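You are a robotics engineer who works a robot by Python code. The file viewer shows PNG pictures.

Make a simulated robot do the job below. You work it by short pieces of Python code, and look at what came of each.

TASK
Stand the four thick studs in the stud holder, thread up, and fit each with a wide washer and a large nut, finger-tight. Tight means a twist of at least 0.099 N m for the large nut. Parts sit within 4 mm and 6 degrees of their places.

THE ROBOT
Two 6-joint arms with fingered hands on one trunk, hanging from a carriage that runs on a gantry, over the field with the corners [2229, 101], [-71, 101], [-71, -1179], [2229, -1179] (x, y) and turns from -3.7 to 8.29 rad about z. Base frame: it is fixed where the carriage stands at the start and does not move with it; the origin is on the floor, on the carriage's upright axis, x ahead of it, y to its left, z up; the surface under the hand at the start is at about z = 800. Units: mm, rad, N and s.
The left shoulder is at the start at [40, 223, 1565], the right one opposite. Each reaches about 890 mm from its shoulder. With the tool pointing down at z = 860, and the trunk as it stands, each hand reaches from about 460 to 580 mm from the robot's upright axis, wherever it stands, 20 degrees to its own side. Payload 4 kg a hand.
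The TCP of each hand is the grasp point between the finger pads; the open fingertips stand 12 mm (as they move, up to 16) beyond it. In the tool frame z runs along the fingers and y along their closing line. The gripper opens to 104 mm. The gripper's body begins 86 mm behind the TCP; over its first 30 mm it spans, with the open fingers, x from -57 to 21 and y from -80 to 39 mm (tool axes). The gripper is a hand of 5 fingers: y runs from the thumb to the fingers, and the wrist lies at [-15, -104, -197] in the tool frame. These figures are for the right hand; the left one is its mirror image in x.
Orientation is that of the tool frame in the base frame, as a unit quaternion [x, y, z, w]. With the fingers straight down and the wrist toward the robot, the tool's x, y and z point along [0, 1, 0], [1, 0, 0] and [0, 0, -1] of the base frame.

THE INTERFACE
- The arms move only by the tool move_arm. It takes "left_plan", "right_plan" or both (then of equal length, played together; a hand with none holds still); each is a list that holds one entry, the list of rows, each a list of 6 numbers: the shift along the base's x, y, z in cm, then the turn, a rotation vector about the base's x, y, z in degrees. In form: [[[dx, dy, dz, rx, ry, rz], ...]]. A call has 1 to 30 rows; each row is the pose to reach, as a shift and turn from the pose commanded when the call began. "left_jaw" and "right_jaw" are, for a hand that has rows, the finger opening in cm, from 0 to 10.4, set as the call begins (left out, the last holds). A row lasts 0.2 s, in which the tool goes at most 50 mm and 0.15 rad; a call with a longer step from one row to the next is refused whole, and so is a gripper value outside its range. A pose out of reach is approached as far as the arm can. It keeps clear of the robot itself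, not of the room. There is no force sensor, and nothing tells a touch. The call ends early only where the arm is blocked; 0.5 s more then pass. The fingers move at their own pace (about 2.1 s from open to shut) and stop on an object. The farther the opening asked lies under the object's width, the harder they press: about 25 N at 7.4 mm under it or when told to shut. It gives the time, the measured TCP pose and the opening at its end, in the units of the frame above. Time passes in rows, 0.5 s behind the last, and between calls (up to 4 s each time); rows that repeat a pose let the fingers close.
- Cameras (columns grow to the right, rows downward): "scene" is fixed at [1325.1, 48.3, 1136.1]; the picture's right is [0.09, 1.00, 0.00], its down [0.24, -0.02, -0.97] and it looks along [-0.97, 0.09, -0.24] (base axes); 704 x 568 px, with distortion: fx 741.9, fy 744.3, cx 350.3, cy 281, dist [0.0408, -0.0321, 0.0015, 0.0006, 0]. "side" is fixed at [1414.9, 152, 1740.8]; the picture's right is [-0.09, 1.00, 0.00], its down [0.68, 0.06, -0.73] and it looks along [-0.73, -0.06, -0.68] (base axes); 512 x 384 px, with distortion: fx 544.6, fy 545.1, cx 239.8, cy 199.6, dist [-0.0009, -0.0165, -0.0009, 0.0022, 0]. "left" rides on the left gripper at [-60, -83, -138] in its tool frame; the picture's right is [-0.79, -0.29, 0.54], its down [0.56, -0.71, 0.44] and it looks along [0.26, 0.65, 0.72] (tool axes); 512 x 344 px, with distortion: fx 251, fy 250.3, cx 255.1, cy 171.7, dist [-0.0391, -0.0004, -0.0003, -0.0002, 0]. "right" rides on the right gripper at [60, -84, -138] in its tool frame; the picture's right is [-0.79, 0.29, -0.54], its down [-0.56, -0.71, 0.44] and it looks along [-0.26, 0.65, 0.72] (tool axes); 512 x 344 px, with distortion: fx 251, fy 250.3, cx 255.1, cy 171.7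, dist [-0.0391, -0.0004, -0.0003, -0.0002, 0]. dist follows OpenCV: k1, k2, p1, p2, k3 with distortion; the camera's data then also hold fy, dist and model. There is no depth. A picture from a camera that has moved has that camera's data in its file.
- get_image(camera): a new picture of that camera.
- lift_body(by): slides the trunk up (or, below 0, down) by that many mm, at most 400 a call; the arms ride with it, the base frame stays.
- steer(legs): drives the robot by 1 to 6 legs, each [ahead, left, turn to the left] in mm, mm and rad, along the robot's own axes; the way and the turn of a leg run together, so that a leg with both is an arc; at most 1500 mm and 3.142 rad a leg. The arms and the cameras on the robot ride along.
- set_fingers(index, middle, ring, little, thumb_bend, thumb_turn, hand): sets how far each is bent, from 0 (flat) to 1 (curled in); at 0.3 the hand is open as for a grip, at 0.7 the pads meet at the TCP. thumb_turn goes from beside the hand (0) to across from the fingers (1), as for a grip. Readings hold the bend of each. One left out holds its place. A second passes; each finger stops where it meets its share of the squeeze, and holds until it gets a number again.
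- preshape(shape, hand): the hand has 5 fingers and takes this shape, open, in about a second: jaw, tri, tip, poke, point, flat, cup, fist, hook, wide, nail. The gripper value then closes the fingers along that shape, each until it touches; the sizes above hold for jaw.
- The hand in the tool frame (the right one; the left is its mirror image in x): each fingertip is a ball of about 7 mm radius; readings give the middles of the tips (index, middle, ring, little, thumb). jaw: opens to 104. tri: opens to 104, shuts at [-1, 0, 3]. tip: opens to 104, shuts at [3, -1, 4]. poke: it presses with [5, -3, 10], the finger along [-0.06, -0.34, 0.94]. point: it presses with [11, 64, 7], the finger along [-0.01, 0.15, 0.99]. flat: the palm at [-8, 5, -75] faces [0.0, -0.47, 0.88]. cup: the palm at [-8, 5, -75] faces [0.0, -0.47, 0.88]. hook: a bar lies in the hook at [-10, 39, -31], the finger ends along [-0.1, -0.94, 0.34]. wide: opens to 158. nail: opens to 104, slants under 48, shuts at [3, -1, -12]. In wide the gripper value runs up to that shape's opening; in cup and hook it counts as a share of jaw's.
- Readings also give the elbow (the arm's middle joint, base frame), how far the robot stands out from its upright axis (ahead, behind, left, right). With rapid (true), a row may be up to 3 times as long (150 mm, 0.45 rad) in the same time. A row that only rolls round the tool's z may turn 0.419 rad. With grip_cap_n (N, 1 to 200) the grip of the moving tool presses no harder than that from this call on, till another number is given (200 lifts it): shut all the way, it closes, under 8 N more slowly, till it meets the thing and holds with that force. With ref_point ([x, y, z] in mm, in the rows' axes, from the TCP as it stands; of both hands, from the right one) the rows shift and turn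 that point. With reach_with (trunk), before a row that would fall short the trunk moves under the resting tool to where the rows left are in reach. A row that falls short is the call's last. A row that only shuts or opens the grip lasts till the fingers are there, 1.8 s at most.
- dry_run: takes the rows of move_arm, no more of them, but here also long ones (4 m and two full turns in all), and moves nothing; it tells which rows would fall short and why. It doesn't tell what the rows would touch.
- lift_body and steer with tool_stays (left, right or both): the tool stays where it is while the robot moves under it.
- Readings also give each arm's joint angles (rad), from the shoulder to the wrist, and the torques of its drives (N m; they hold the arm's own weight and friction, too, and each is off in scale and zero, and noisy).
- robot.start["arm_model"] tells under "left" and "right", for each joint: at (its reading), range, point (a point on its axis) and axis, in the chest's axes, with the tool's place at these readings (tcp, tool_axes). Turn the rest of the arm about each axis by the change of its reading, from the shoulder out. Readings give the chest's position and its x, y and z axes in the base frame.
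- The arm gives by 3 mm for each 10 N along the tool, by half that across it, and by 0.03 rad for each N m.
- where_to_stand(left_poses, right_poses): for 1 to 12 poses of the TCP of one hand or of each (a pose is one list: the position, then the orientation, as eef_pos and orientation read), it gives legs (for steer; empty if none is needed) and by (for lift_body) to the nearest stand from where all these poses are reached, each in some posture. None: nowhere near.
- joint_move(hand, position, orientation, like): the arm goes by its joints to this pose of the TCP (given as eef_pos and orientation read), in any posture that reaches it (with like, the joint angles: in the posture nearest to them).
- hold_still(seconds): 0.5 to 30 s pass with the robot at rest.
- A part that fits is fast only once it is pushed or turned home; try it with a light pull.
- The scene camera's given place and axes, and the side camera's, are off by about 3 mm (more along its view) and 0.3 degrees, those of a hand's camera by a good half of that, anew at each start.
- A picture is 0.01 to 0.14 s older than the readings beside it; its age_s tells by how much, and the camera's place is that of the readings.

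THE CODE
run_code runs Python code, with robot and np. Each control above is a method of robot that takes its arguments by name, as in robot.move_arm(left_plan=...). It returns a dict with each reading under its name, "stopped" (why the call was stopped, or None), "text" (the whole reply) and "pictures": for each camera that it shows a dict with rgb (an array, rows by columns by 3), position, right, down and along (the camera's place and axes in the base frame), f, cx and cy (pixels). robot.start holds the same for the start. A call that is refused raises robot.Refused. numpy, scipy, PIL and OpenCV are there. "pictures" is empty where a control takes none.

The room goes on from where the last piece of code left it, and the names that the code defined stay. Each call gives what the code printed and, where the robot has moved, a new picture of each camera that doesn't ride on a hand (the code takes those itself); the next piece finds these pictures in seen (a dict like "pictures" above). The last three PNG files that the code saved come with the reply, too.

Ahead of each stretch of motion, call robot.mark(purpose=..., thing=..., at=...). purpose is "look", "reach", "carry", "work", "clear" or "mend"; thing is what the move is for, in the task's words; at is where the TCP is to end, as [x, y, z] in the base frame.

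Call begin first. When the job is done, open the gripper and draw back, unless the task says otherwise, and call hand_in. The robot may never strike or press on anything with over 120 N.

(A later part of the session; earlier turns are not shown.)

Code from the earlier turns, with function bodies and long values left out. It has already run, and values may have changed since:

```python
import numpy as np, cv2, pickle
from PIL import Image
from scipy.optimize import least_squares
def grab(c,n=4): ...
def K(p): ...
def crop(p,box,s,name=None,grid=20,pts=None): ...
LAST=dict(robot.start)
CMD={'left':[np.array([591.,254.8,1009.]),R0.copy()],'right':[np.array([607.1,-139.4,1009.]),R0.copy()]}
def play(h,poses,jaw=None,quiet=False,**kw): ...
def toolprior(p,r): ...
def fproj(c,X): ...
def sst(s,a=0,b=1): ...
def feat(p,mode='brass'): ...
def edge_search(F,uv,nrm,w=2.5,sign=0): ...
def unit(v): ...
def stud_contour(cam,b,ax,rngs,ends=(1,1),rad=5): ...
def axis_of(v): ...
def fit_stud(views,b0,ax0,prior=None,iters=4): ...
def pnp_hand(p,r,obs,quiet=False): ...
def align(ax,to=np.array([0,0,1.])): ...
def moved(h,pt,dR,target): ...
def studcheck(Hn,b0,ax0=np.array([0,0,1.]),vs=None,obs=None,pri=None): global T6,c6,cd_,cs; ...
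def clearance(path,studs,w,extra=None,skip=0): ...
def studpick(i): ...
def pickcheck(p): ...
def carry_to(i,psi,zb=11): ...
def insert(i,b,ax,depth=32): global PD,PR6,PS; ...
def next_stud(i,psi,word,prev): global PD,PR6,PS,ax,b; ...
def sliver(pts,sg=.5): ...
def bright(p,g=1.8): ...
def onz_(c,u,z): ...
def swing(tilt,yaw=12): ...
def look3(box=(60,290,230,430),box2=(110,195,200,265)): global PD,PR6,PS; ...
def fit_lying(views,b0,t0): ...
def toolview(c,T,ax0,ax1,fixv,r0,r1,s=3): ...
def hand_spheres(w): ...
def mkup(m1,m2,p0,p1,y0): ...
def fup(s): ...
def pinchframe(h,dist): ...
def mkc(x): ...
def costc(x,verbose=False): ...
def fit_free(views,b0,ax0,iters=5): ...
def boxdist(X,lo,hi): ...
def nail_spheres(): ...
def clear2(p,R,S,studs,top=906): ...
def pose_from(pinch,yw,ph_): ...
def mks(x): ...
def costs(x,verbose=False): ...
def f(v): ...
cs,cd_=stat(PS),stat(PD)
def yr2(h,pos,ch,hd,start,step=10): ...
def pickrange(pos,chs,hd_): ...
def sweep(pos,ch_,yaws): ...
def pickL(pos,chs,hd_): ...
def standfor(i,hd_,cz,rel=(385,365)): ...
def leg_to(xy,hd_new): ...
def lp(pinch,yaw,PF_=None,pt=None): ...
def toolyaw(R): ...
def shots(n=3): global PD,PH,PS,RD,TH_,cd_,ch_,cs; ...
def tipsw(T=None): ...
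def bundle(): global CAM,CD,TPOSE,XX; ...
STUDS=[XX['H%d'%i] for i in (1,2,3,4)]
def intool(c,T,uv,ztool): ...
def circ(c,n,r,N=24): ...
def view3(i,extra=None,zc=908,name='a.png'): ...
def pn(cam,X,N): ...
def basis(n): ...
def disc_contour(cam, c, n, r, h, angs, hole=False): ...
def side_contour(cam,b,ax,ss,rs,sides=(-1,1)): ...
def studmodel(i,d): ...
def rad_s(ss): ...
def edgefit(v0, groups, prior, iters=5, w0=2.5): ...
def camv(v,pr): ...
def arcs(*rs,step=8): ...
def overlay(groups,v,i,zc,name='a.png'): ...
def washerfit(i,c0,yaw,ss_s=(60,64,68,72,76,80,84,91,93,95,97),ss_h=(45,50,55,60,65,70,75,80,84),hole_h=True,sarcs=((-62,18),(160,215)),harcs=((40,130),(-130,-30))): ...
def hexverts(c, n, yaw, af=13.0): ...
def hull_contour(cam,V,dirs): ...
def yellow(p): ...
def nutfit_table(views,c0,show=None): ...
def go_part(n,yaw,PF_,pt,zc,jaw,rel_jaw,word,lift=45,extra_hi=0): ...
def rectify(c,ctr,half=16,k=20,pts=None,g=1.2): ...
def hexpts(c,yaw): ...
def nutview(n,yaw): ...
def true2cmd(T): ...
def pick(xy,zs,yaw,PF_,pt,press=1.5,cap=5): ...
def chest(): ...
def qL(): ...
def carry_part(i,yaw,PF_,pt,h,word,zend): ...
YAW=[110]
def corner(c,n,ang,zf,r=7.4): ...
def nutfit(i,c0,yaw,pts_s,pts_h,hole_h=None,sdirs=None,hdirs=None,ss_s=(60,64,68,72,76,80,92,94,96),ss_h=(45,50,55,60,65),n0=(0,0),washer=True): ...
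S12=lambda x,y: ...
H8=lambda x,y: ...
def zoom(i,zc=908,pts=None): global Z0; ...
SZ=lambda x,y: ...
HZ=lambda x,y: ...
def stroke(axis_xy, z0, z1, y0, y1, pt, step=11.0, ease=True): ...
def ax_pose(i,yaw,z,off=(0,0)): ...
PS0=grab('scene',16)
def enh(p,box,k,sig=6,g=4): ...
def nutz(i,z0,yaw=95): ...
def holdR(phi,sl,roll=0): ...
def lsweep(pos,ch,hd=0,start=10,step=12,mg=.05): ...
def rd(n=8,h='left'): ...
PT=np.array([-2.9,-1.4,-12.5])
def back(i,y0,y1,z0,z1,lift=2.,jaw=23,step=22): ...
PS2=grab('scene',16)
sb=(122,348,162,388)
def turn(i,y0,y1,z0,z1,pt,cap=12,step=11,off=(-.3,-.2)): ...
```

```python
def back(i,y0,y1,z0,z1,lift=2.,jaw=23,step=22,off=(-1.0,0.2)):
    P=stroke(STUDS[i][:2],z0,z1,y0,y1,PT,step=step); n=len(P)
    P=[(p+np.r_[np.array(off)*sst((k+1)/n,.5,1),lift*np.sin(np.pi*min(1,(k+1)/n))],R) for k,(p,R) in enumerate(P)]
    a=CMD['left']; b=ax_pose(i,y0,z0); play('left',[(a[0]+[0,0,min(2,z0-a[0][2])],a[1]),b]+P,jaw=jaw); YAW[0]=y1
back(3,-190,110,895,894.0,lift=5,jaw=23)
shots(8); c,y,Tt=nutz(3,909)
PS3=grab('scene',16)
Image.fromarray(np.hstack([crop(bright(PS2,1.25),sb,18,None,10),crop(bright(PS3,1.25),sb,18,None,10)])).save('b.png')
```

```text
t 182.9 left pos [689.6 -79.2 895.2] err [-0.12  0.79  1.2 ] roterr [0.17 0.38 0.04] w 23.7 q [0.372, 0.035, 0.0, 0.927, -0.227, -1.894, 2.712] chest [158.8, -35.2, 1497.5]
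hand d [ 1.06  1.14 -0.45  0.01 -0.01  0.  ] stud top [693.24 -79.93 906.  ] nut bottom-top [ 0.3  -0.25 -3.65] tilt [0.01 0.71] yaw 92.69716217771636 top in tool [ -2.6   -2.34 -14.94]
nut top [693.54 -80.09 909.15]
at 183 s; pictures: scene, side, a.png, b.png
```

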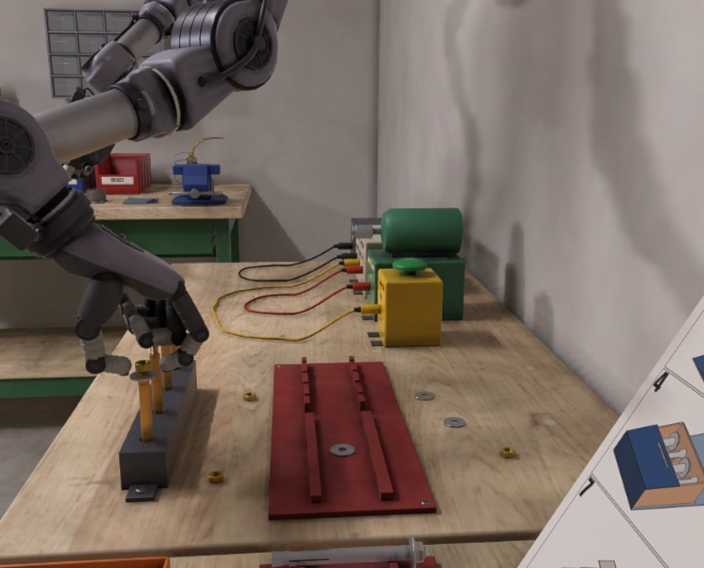

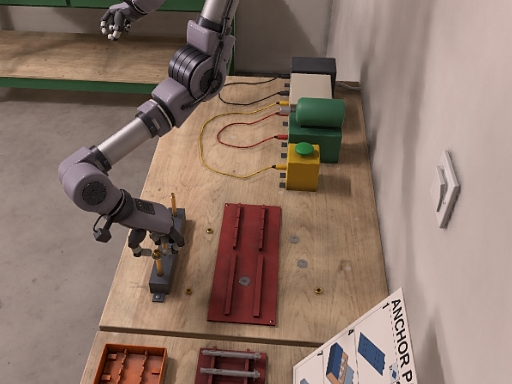

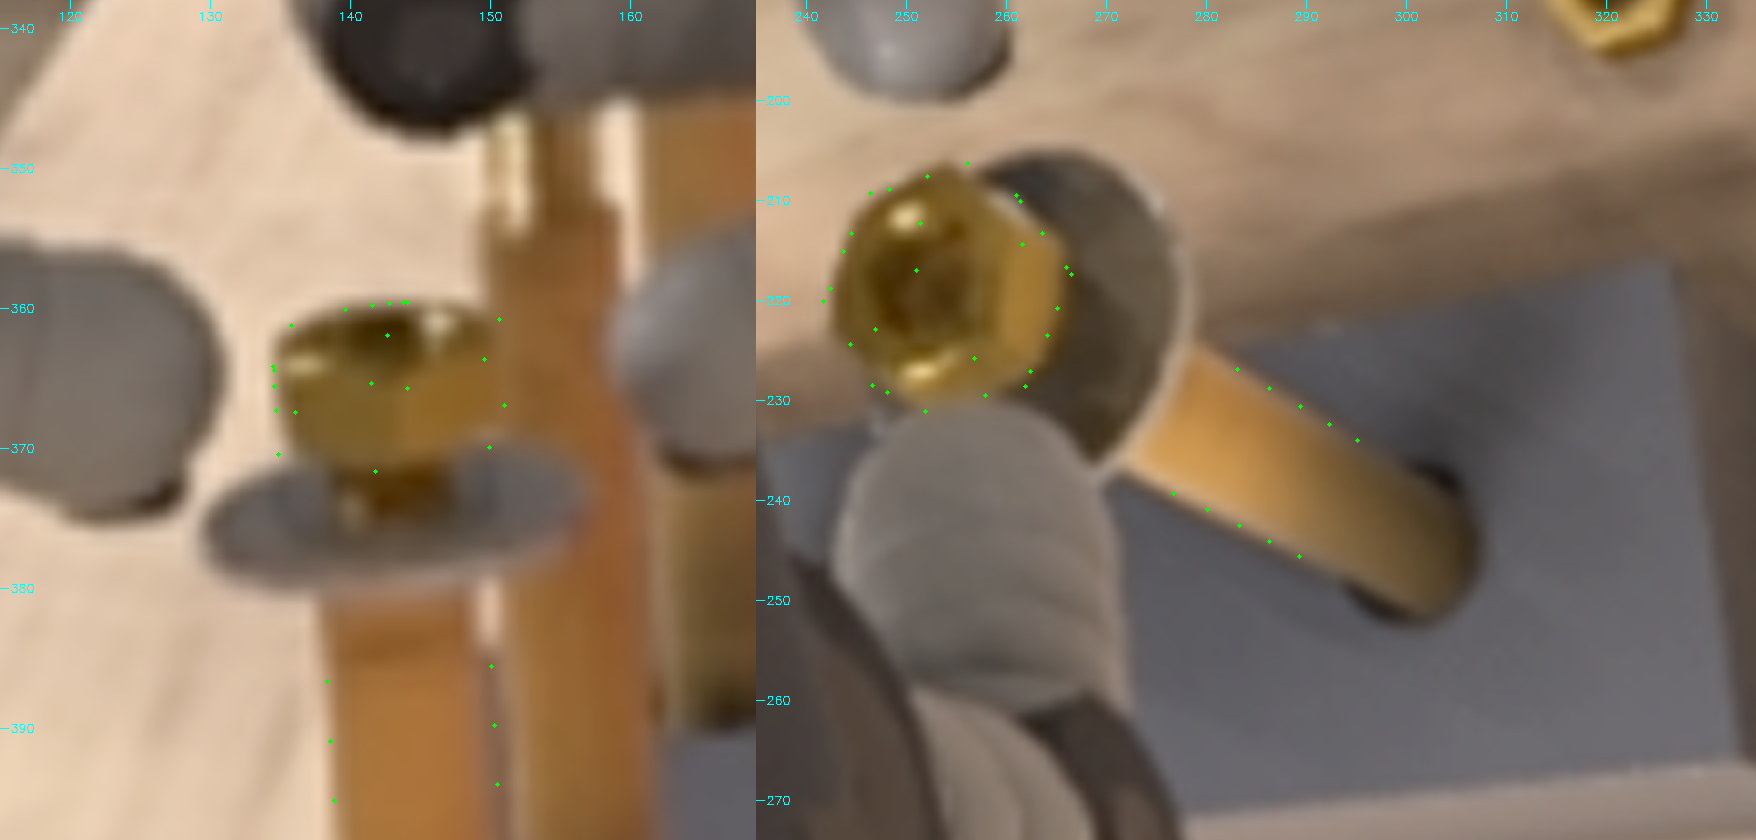

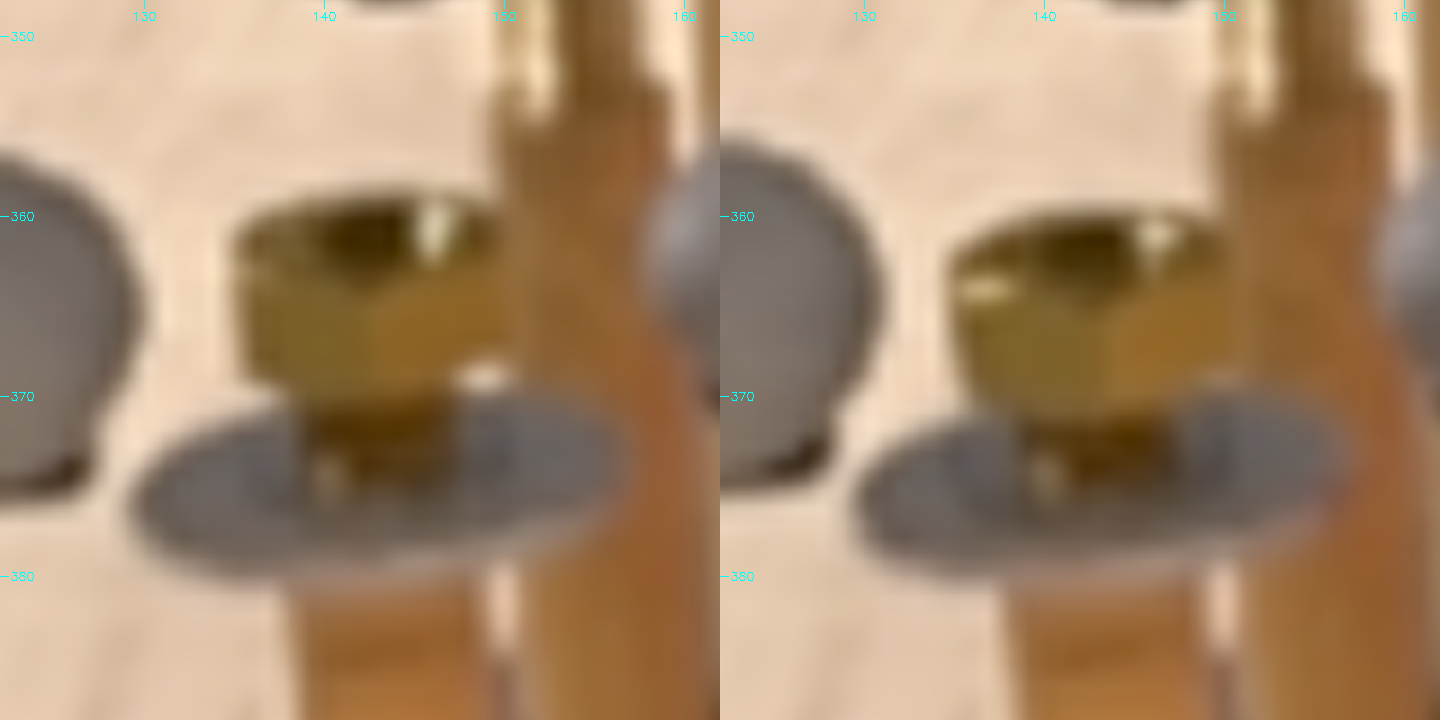

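```python
PH=grab('left',16); PS=PS3
c,n,y,top,Tt=nutfit(3,[693.9,-80.3,908.6],112,[],[],sdirs=[160,168,180,188,-90,-78,-102,-120,-135,110,90,70],hdirs=[-165,-150,-135,-120,-100,-60,-45,-30,-10,10,25,45,60,150,165,180],ss_s=(60,64,68,72,76,80),n0=(.08,-.08)); print(c)
Image.fromarray(crop(bright(PH,1.4),(236,200,284,240),24,None,5)).save('b.png')
```

```text
hand d [ 0.76  1.31 -0.14  0.01 -0.01  0.  ] stud top [693.2  -79.94 906.  ] nut bottom-top [-0.24  0.24 -3.71] tilt [-0.88 -1.95] yaw 123.74314625149813 top in tool [ -2.24  -2.23 -14.57]
[692.86 -79.94 909.09]
at 183 s; pictures: a.png, b.png
```

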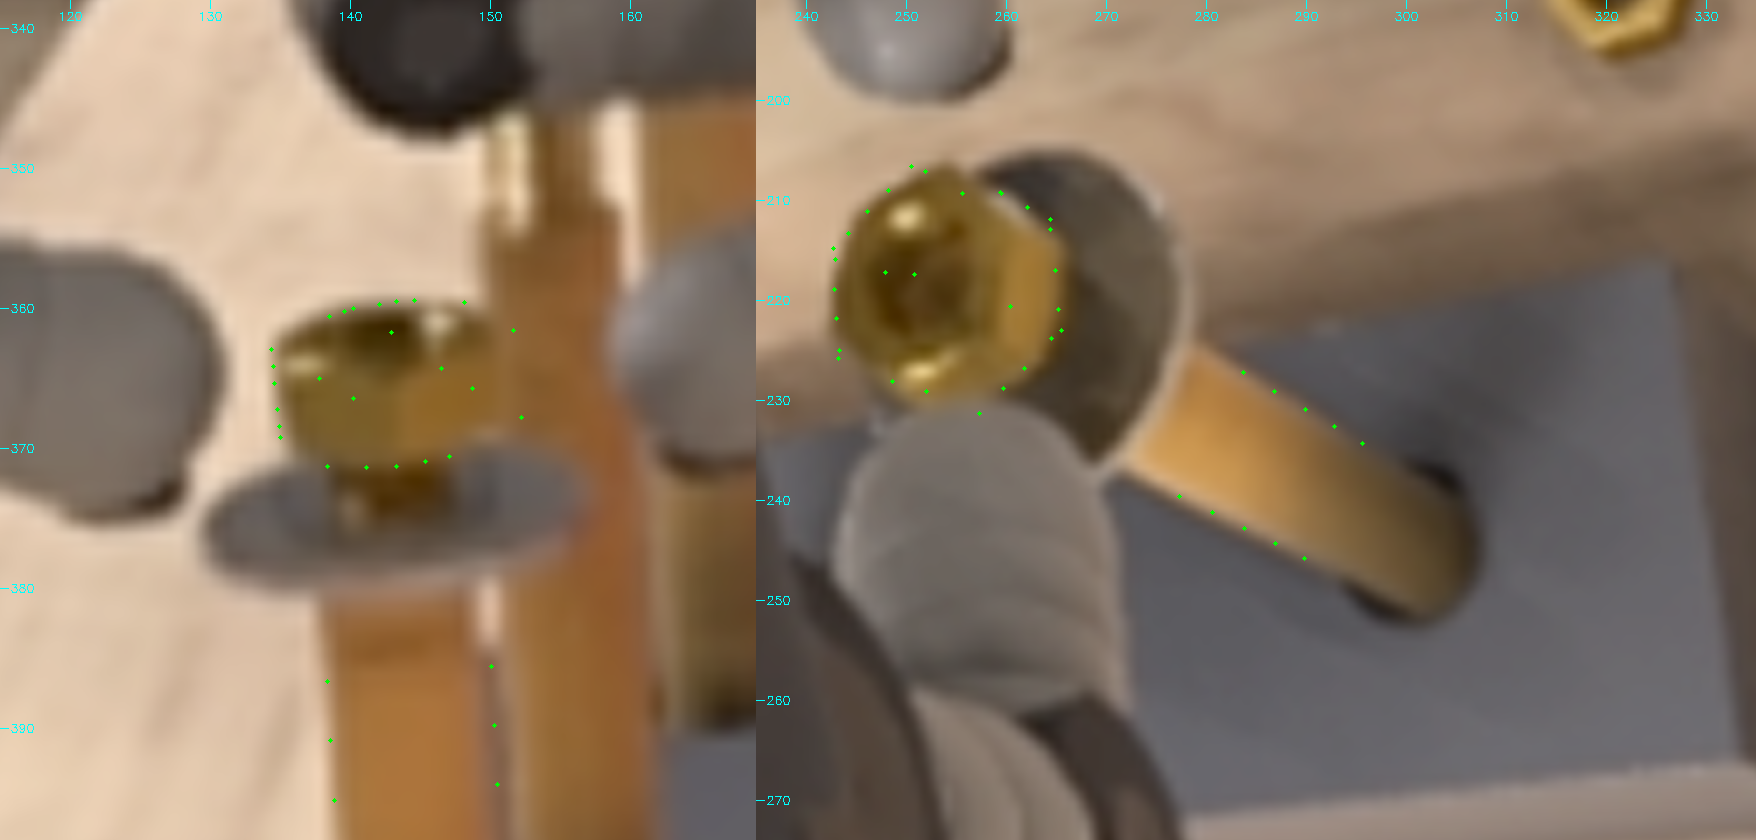

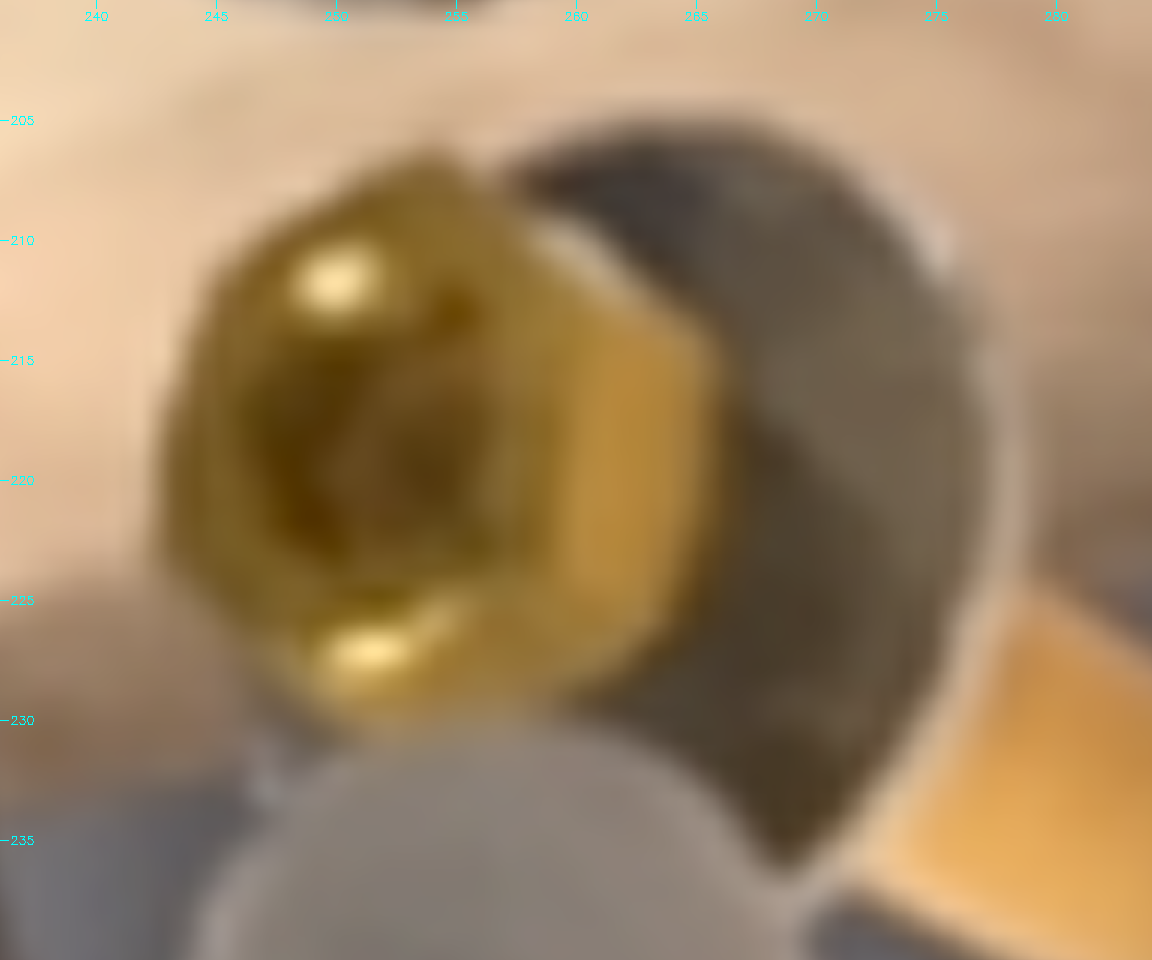

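```python
def cornerfit(i,c0,yaw,pts_s,pts_h,dh=(0.8,1.1,-.3)):
    pr=toolprior(PH,RD)
    def f(v):
        c,n,y=v[6:9],axis_of(v[9:11]),v[11]*100; cam=camv(v,pr); r=[(v[:3]-dh)/.4,v[3:6]/.1,(c[:2]-c0[:2])/1.5]
        for cm,pts in ((cs,pts_s),(cam,pts_h)):
            for ang,zf,u in pts: r.append((fproj(cm,corner(c,n,y+ang,zf) if ang is not None else c-n*zf)[0]-u)/.4)
        return np.concatenate(r)
    s=least_squares(f,np.r_[np.zeros(6),c0,0,0,yaw/100]); v=s.x
    print('c',v[6:9],'tilt',np.degrees(axis_of(v[9:11])[:2]),'yaw',v[11]*100,'res',np.round(s.fun[8:]*.4,1)); return v
v=cornerfit(3,np.array([693.5,-80.2,908.6]),108,[(-90,.7,(143.7,366)),(-90,6.1,(144,371.3)),(-150,.7,(134.6,363)),(-150,6.1,(136,369.3))],
 [(-30,.7,(254.0,206.2)),(30,.7,(245.2,211.7)),(90,.7,(242.4,222.7)),(-150,.7,(259,225)),(-90,.7,(260,214.3)),(-90,6.1,(266,214.5)),(-150,6.1,(264,226))])
```

```text
c [692.93 -80.18 909.28] tilt [-3.3  -2.06] yaw 103.56940889423436 res [-0.5 -1.4 -0.3 -0.8  0.8  1.4 -0.1  1.   0.1  0.2 -0.1 -0.1  0.   0.3 -0.6 -0.3  1.  -1.6 -0.   0.6 -0.4  0.8]
at 183 s; pictures: none, as the robot has not moved
```

```python
def topedge(i,p=None,z0=908):
    p=p or grab('scene',8); u=fproj(cs,np.r_[STUDS[i][:2],z0])[0]; x=int(round(u[0])); F=p['rgb'].astype(float).sum(2)
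    col=F[int(u[1])-10:int(u[1])+6,x-2:x+2].mean(1); k=np.argmin(np.diff(col)); hi=col[max(k-2,0)]; lo=col[k+1:k+4].min(); t=(hi+lo)/2
    j=next(j for j in range(max(k-2,0),len(col)-1) if col[j]>=t>col[j+1]); return int(u[1])-10+j+(col[j]-t)/(col[j]-col[j+1])
print([round(topedge(3,p),2) for p in (PS0,PS2,PS3)])
PSS=[PS3]
for k in range(2):
    turn(3,110,-190,892.0,891.0,np.array([-2.4,-2.2]),step=11.2)
    back(3,-190,110,895,893.0,lift=5,jaw=23)
    PSS.append(grab('scene',12)); print('top',topedge(3,PSS[-1]))
shots(6); zoom(3,906)
Image.fromarray(np.hstack([crop(bright(p,1.25),sb,14,None,10) for p in PSS])).save('b.png')
```

```text
[np.float64(357.63), np.float64(358.95), np.float64(359.8)]
t 190.2 left pos [692.3 -83.1 892.9] err [ 1.26 -0.4   1.9 ] roterr [-0.54  0.29  0.02] w 8.1 q [0.456, 0.227, 0.0, 0.86, 0.525, -1.902, -2.637] chest [159.0, -35.2, 1497.5]
[-6.5, 7.8, -13.1] [-1.5, -13.7, -13.7] [12.29, 6.43, -1.19, 4.42, -0.47, -0.37, -0.2]
t 194.0 left pos [690.4 -78.7 894.3] err [0.68 1.29 1.3 ] roterr [-0.02  0.11  0.15] w 23.9 q [0.37, 0.037, 0.0, 0.923, -0.227, -1.887, 2.712] chest [158.8, -35.0, 1497.5]
top 360.6936090225564
t 201.3 left pos [691.3 -82.8 893.2] err [ 0.26 -0.1   2.2 ] roterr [-0.38  0.28  0.02] w 9.2 q [0.456, 0.227, 0.0, 0.862, 0.524, -1.902, -2.635] chest [158.8, -35.1, 1497.4]
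[-6.5, 7.8, -13.2] [-0.8, -13.6, -13.9] [12.8, 7.03, -1.13, 5.27, -0.48, -0.63, -0.25]
t 205.2 left pos [689.6 -77.8 892.5] err [-0.12  2.19 -0.5 ] roterr [0.07 0.25 0.15] w 23.0 q [0.375, 0.037, 0.0, 0.916, -0.225, -1.888, 2.714] chest [158.9, -35.0, 1497.5]
top 360.7291122715405
at 205 s; pictures: scene, side, a.png, b.png
```

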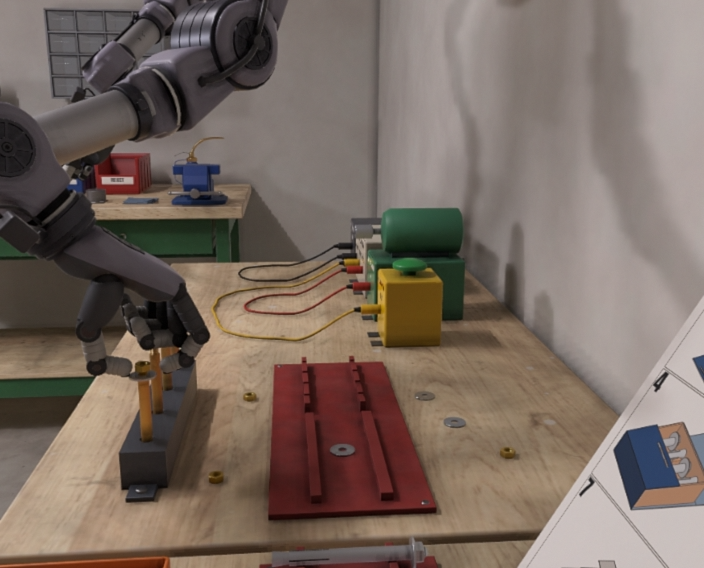

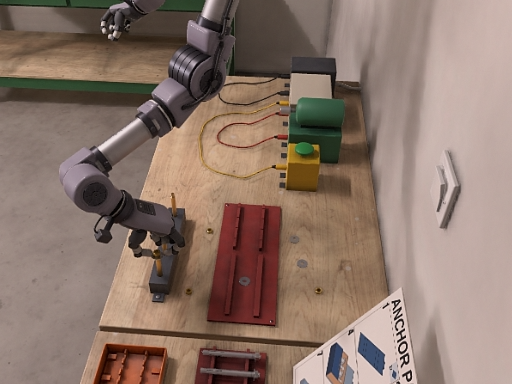

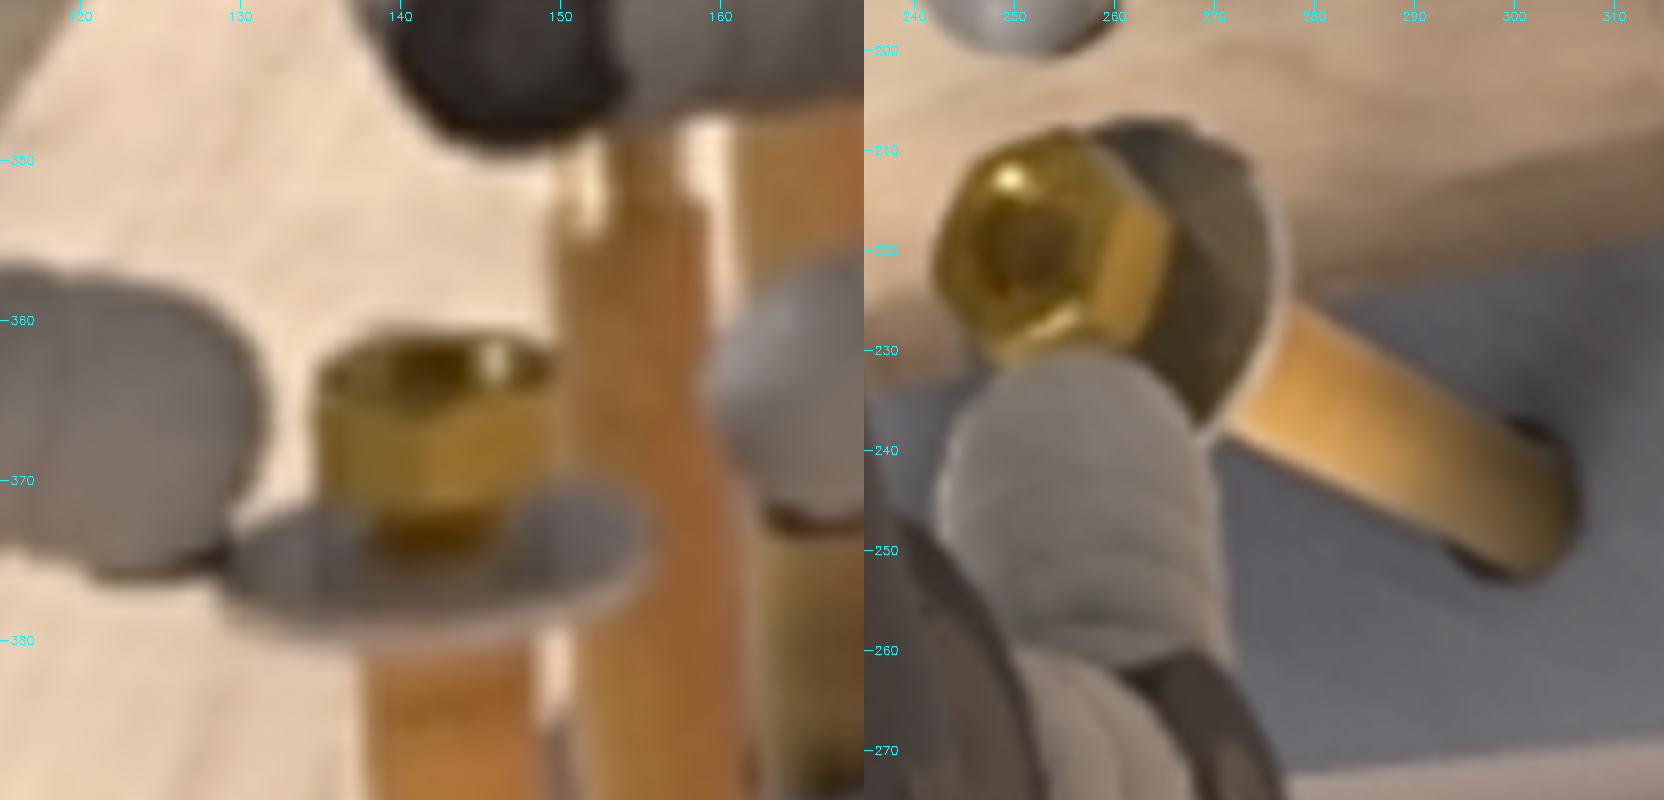

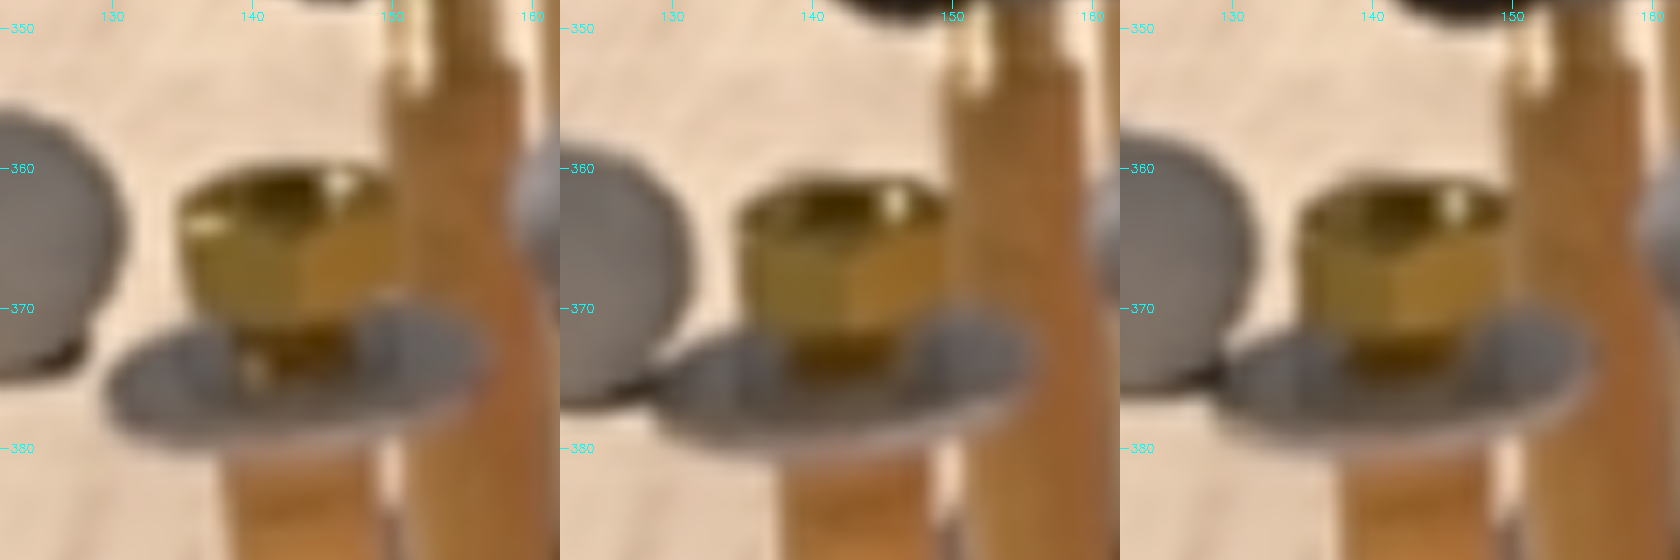

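```python
turn(3,110,-190,892.0,891.0,np.array([-1.5,-5.6]),step=11.2,cap=14)
shots(4); zoom(3,906); print(TH_[0],tipsw())
back(3,-190,110,895,893.0,lift=5,jaw=23,off=(-1,-1))
PSS.append(grab('scene',12)); print('top',topedge(3,PSS[-1],906))
Image.fromarray(np.hstack([crop(bright(p,1.25),sb,14,None,10) for p in PSS[-3:]])).save('b.png')
```

```text
t 212.6 left pos [688.2 -80.7 892.3] err [0.35 0.52 1.3 ] roterr [-0.29  0.35 -0.14] w 8.3 q [0.445, 0.225, 0.0, 0.876, 0.524, -1.909, -2.63] chest [159.0, -35.2, 1497.5]
[-7.5, 8.6, -12.9] [-0.2, -13.2, -14.5] [11.66, 6.68, -1.0, 4.75, -0.37, -0.66, -0.14]
[688.24 -81.11 892.2 ] [[681.17 -72.16 905.1 ]
 [701.36 -83.15 906.62]]
t 216.6 left pos [690.2 -78.8 894.3] err [0.48 2.39 1.3 ] roterr [ 0.13 -0.09  0.51] w 23.3 q [0.375, 0.033, 0.0, 0.916, -0.229, -1.885, 2.721] chest [158.8, -35.1, 1497.5]
top 361.5946132596685
at 217 s; pictures: scene, side, a.png, b.png
```

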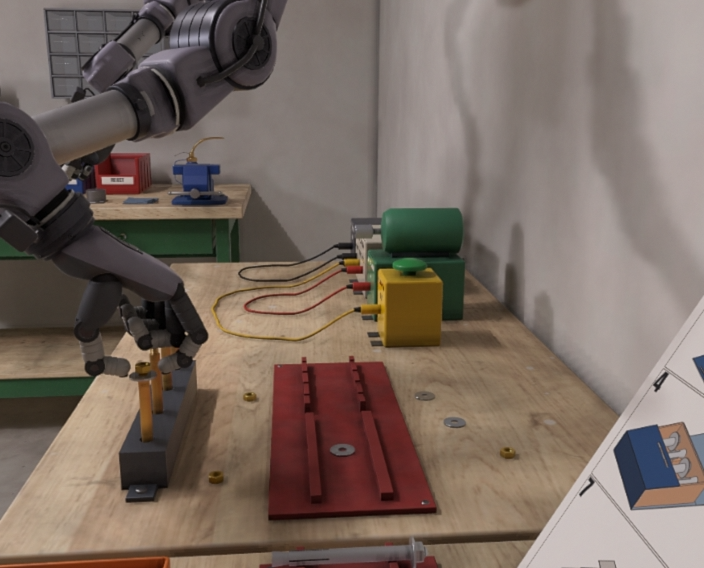

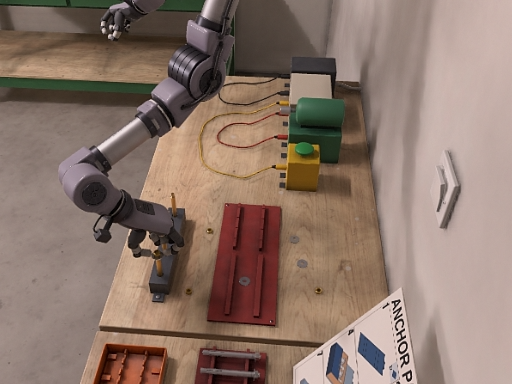

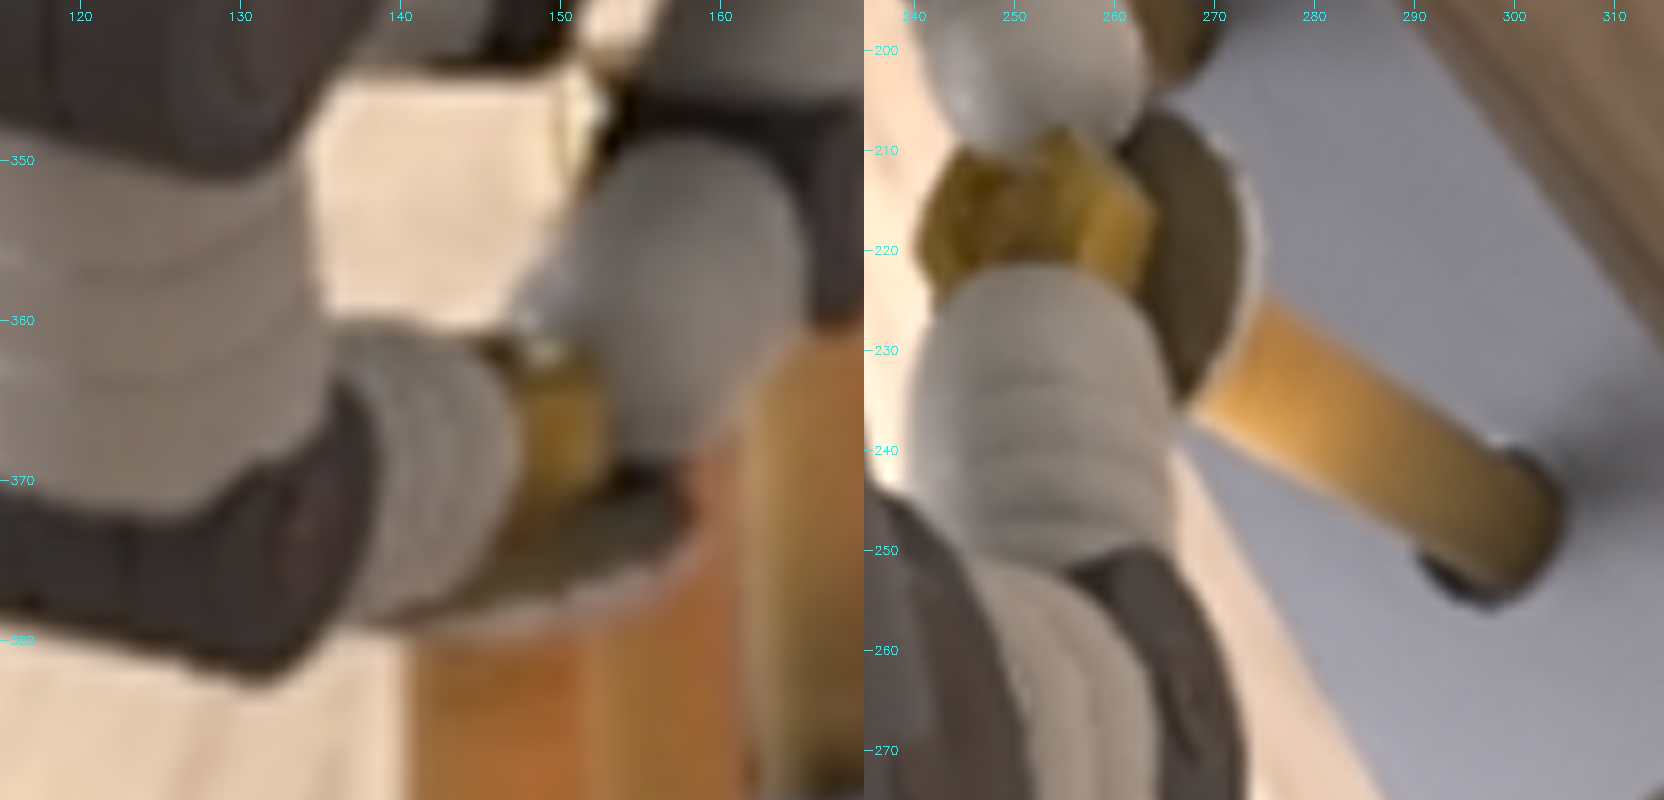

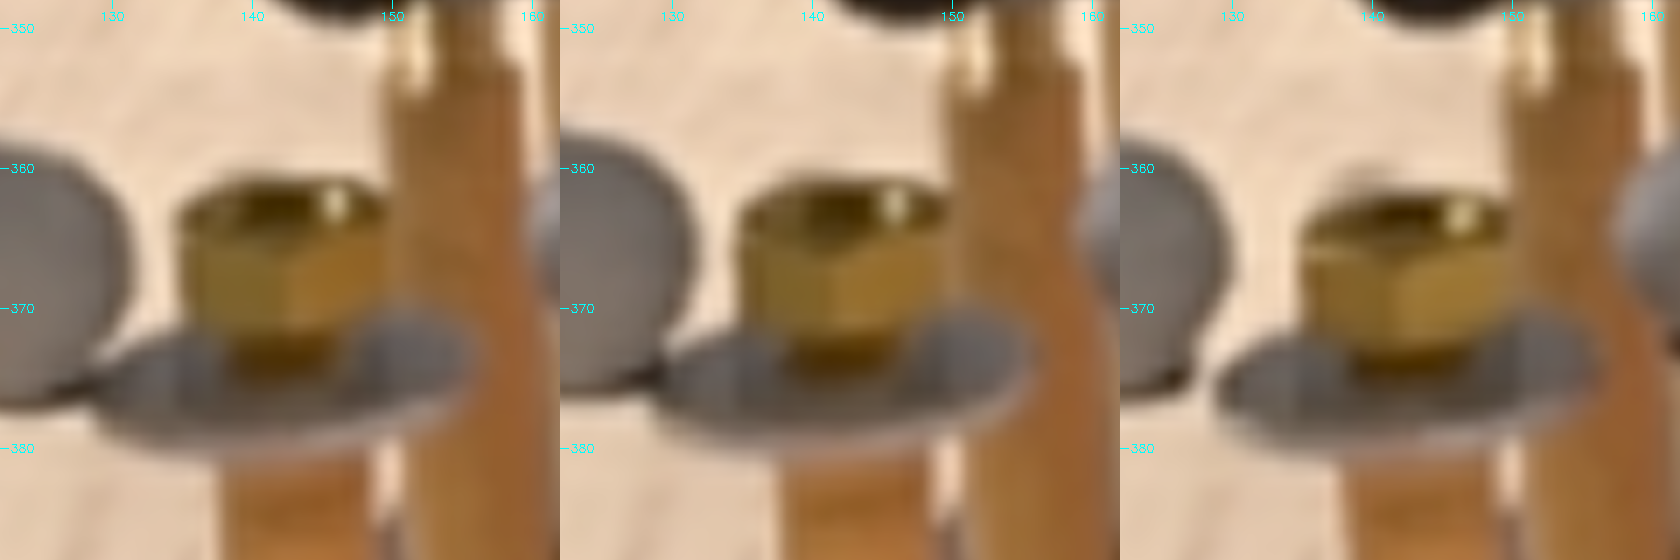

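```python
def pinch_pt(lean,base=(-2.4,-2.2)): return np.array(base)+lean*np.array([.29,-.96])
TOP=[topedge(3,PSS[-1],906)]
for k in range(3):
    turn(3,110,-190,891.5,890.5,pinch_pt(4.5),step=13,cap=14)
    back(3,-190,110,895,891.8,lift=5,jaw=23,off=(-1,-1.2))
    PSS.append(grab('scene',12)); TOP.append(topedge(3,PSS[-1],905)); print('top',TOP[-1])
    if TOP[-1]-TOP[-2]<.4: break
shots(6); zoom(3,904)
Image.fromarray(np.hstack([crop(bright(p,1.25),sb,11,None,10) for p in PSS[-4:]])).save('b.png')
```

```text
t 223.2 left pos [687.4 -81.7 892.9] err [ 0.39 -1.04  2.4 ] roterr [-0.56  0.13  0.18] w 7.0 q [0.435, 0.227, 0.0, 0.897, 0.532, -1.911, -2.623] chest [159.0, -35.4, 1497.5]
[-7.0, 7.6, -12.3] [-0.8, -14.4, -14.8] [11.38, 6.24, -1.12, 4.05, -0.41, -1.28, -0.15]
t 227.0 left pos [691.2 -80.  892.8] err [1.48 1.39 1.  ] roterr [ 0.02 -0.11  0.15] w 22.7 q [0.375, 0.033, 0.0, 0.913, -0.229, -1.881, 2.716] chest [158.9, -35.0, 1497.5]
top 362.50281690140844
t 233.5 left pos [688.8 -81.7 892.8] err [ 1.79 -1.04  2.3 ] roterr [-0.15  0.18  0.02] w 14.9 q [0.435, 0.225, 0.0, 0.897, 0.527, -1.913, -2.621] chest [159.1, -35.3, 1497.5]
[-8.0, 12.9, -11.4] [-0.3, -17.4, -13.0] [10.98, 6.0, -1.09, 4.24, -0.57, -0.96, -0.11]
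t 237.4 left pos [689.7 -80.1 891.9] err [-0.02  1.29  0.1 ] roterr [0.09 0.13 0.04] w 23.3 q [0.38, 0.033, 0.0, 0.902, -0.23, -1.88, 2.717] chest [158.8, -35.1, 1497.5]
top 362.7464488636364
at 237 s; pictures: scene, side, a.png, b.png
```

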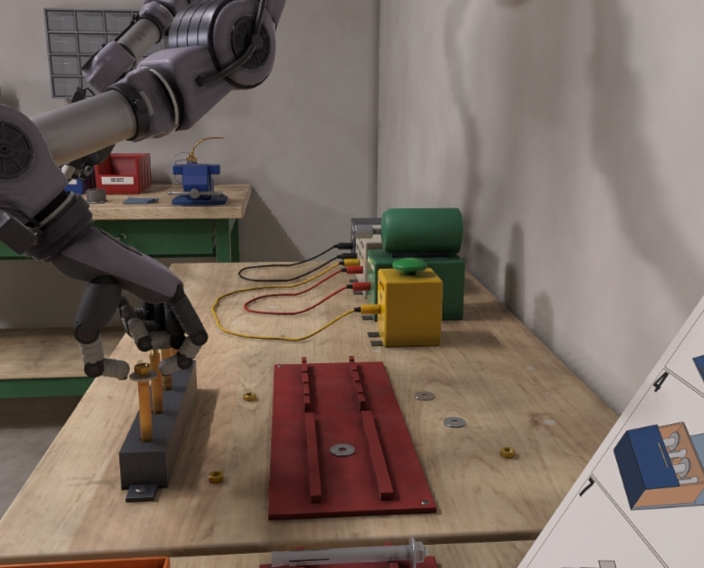

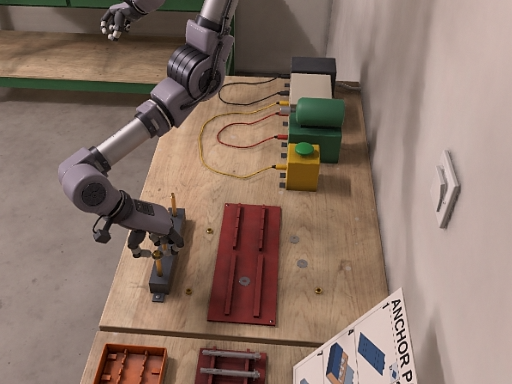

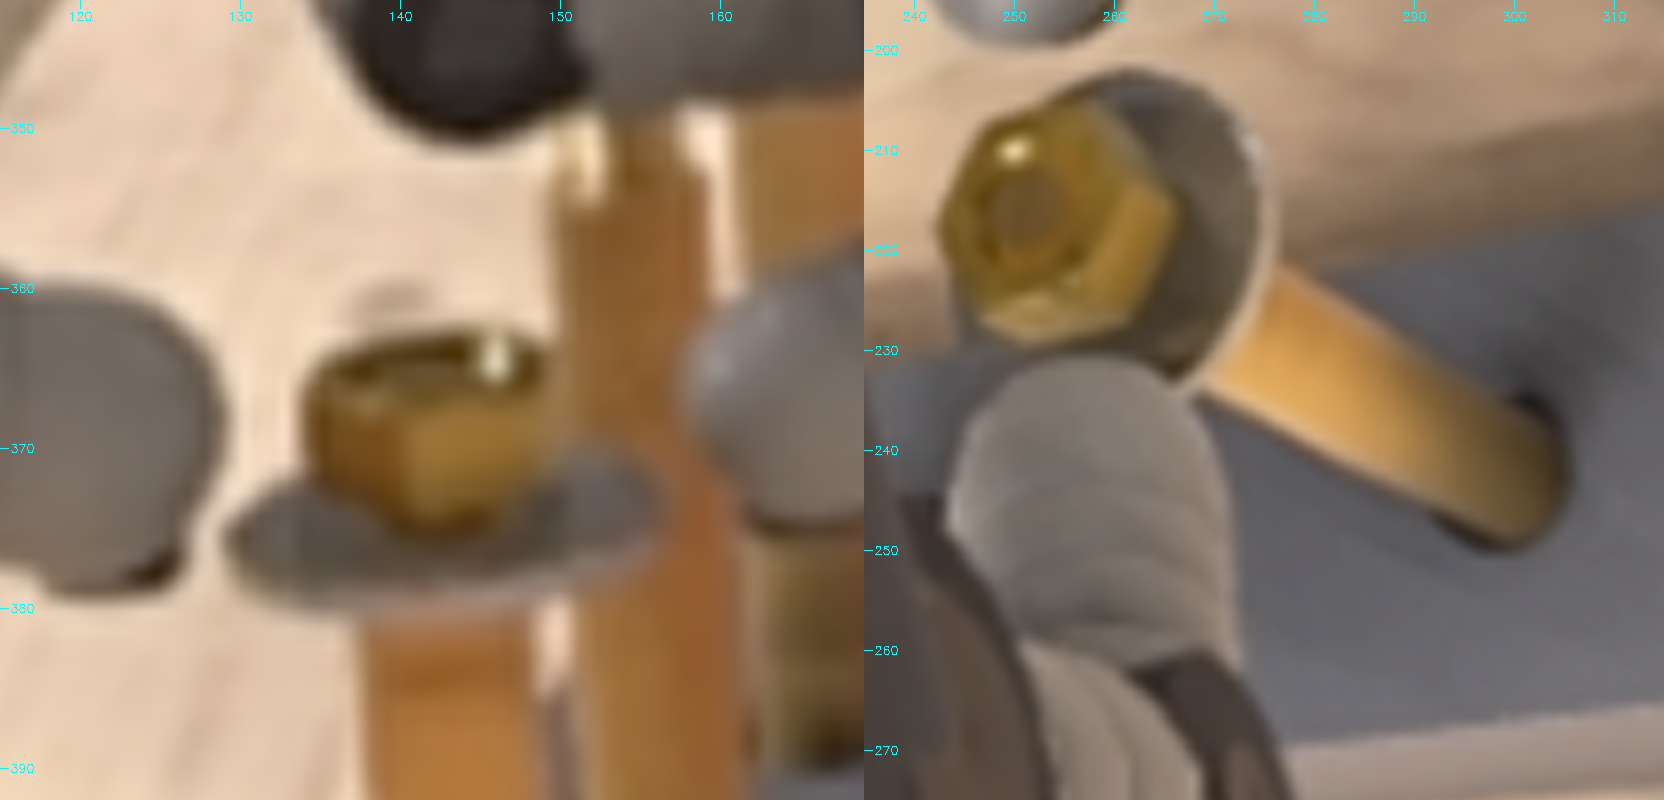

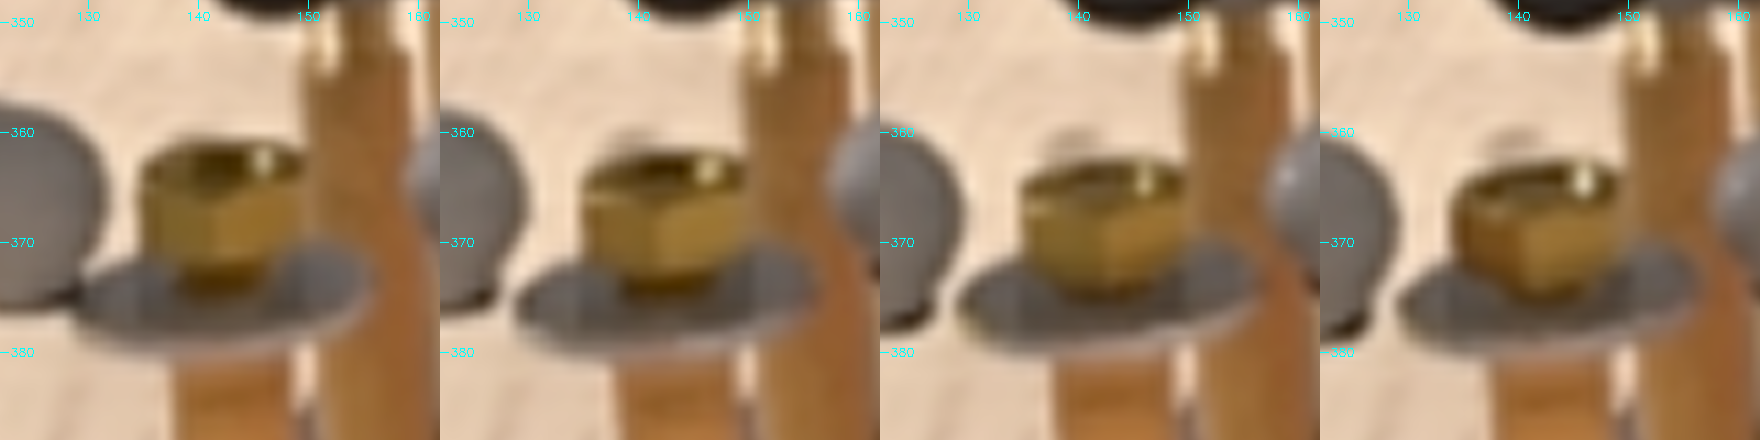

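```python
a=CMD['left']; play('left',[(a[0]+[0,0,2.2],a[1])])
def turn(i,y0,y1,z0,z1,pt,cap=14,step=13,off=(-.3,-.2)):
    a=CMD['left']; P=stroke(STUDS[i][:2]+off,z0,z1,y0,y1,pt,step=step)
    R=a[1]; p=np.r_[STUDS[i][:2]+off,0]-R@np.r_[pt[:2],0]; p[2]=z0
    P=[a,(p,R)]+P; assert len(P)<=30,len(P)
    play('left',P,jaw=0,grip_cap_n=cap,quiet=True); YAW[0]=y1
    print('turn: w',LAST['left_gripper_width'],'z',LAST['left_eef_pos'][2],LAST['left_fingertips'][0],LAST['left_fingertips'][4],LAST['left_joint torques'])
for k in range(2):
    turn(3,110,-190,891.0,890.0,pinch_pt(4.5))
    if k==1: shots(4); zoom(3,904)
    back(3,-190,110,895,893.2,lift=5,jaw=23,off=(-1,-1.2))
    PSS.append(grab('scene',12)); TOP.append(topedge(3,PSS[-1],904)); print('top',TOP[-1])
    if TOP[-1]-TOP[-2]<.3: break
Image.fromarray(np.hstack([crop(bright(p,1.25),sb,14,None,10) for p in PSS[-3:]])).save('b.png')
```

```text
t 238.0 left pos [690.2 -80.6 894.6] err [0.48 0.79 0.6 ] roterr [0.17 0.38 0.04] w 23.3 q [0.379, 0.033, 0.0, 0.913, -0.23, -1.888, 2.712] chest [158.8, -35.1, 1497.5]
turn: w 7.7 z 891.3 [-6.9, 7.2, -12.4] [-0.2, -13.9, -14.2] [11.46, 6.29, -1.23, 4.59, -0.5, -0.85, -0.17]
t 248.2 left pos [689.  -79.8 895. ] err [-0.72  1.59  1.8 ] roterr [0.07 0.25 0.04] w 23.2 q [0.377, 0.033, 0.0, 0.916, -0.229, -1.888, 2.714] chest [158.9, -35.2, 1497.5]
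top 363.391495601173
turn: w 7.8 z 892.4 [-6.8, 8.2, -12.9] [1.4, -12.8, -13.8] [11.49, 6.26, -1.18, 3.91, -0.54, -0.99, -0.15]
t 258.4 left pos [690.4 -81.1 894.3] err [0.68 0.29 1.1 ] roterr [0.17 0.38 0.15] w 22.4 q [0.382, 0.035, 0.0, 0.908, -0.227, -1.887, 2.716] chest [158.7, -35.1, 1497.5]
top 364.2
at 258 s; pictures: scene, side, a.png, b.png
```

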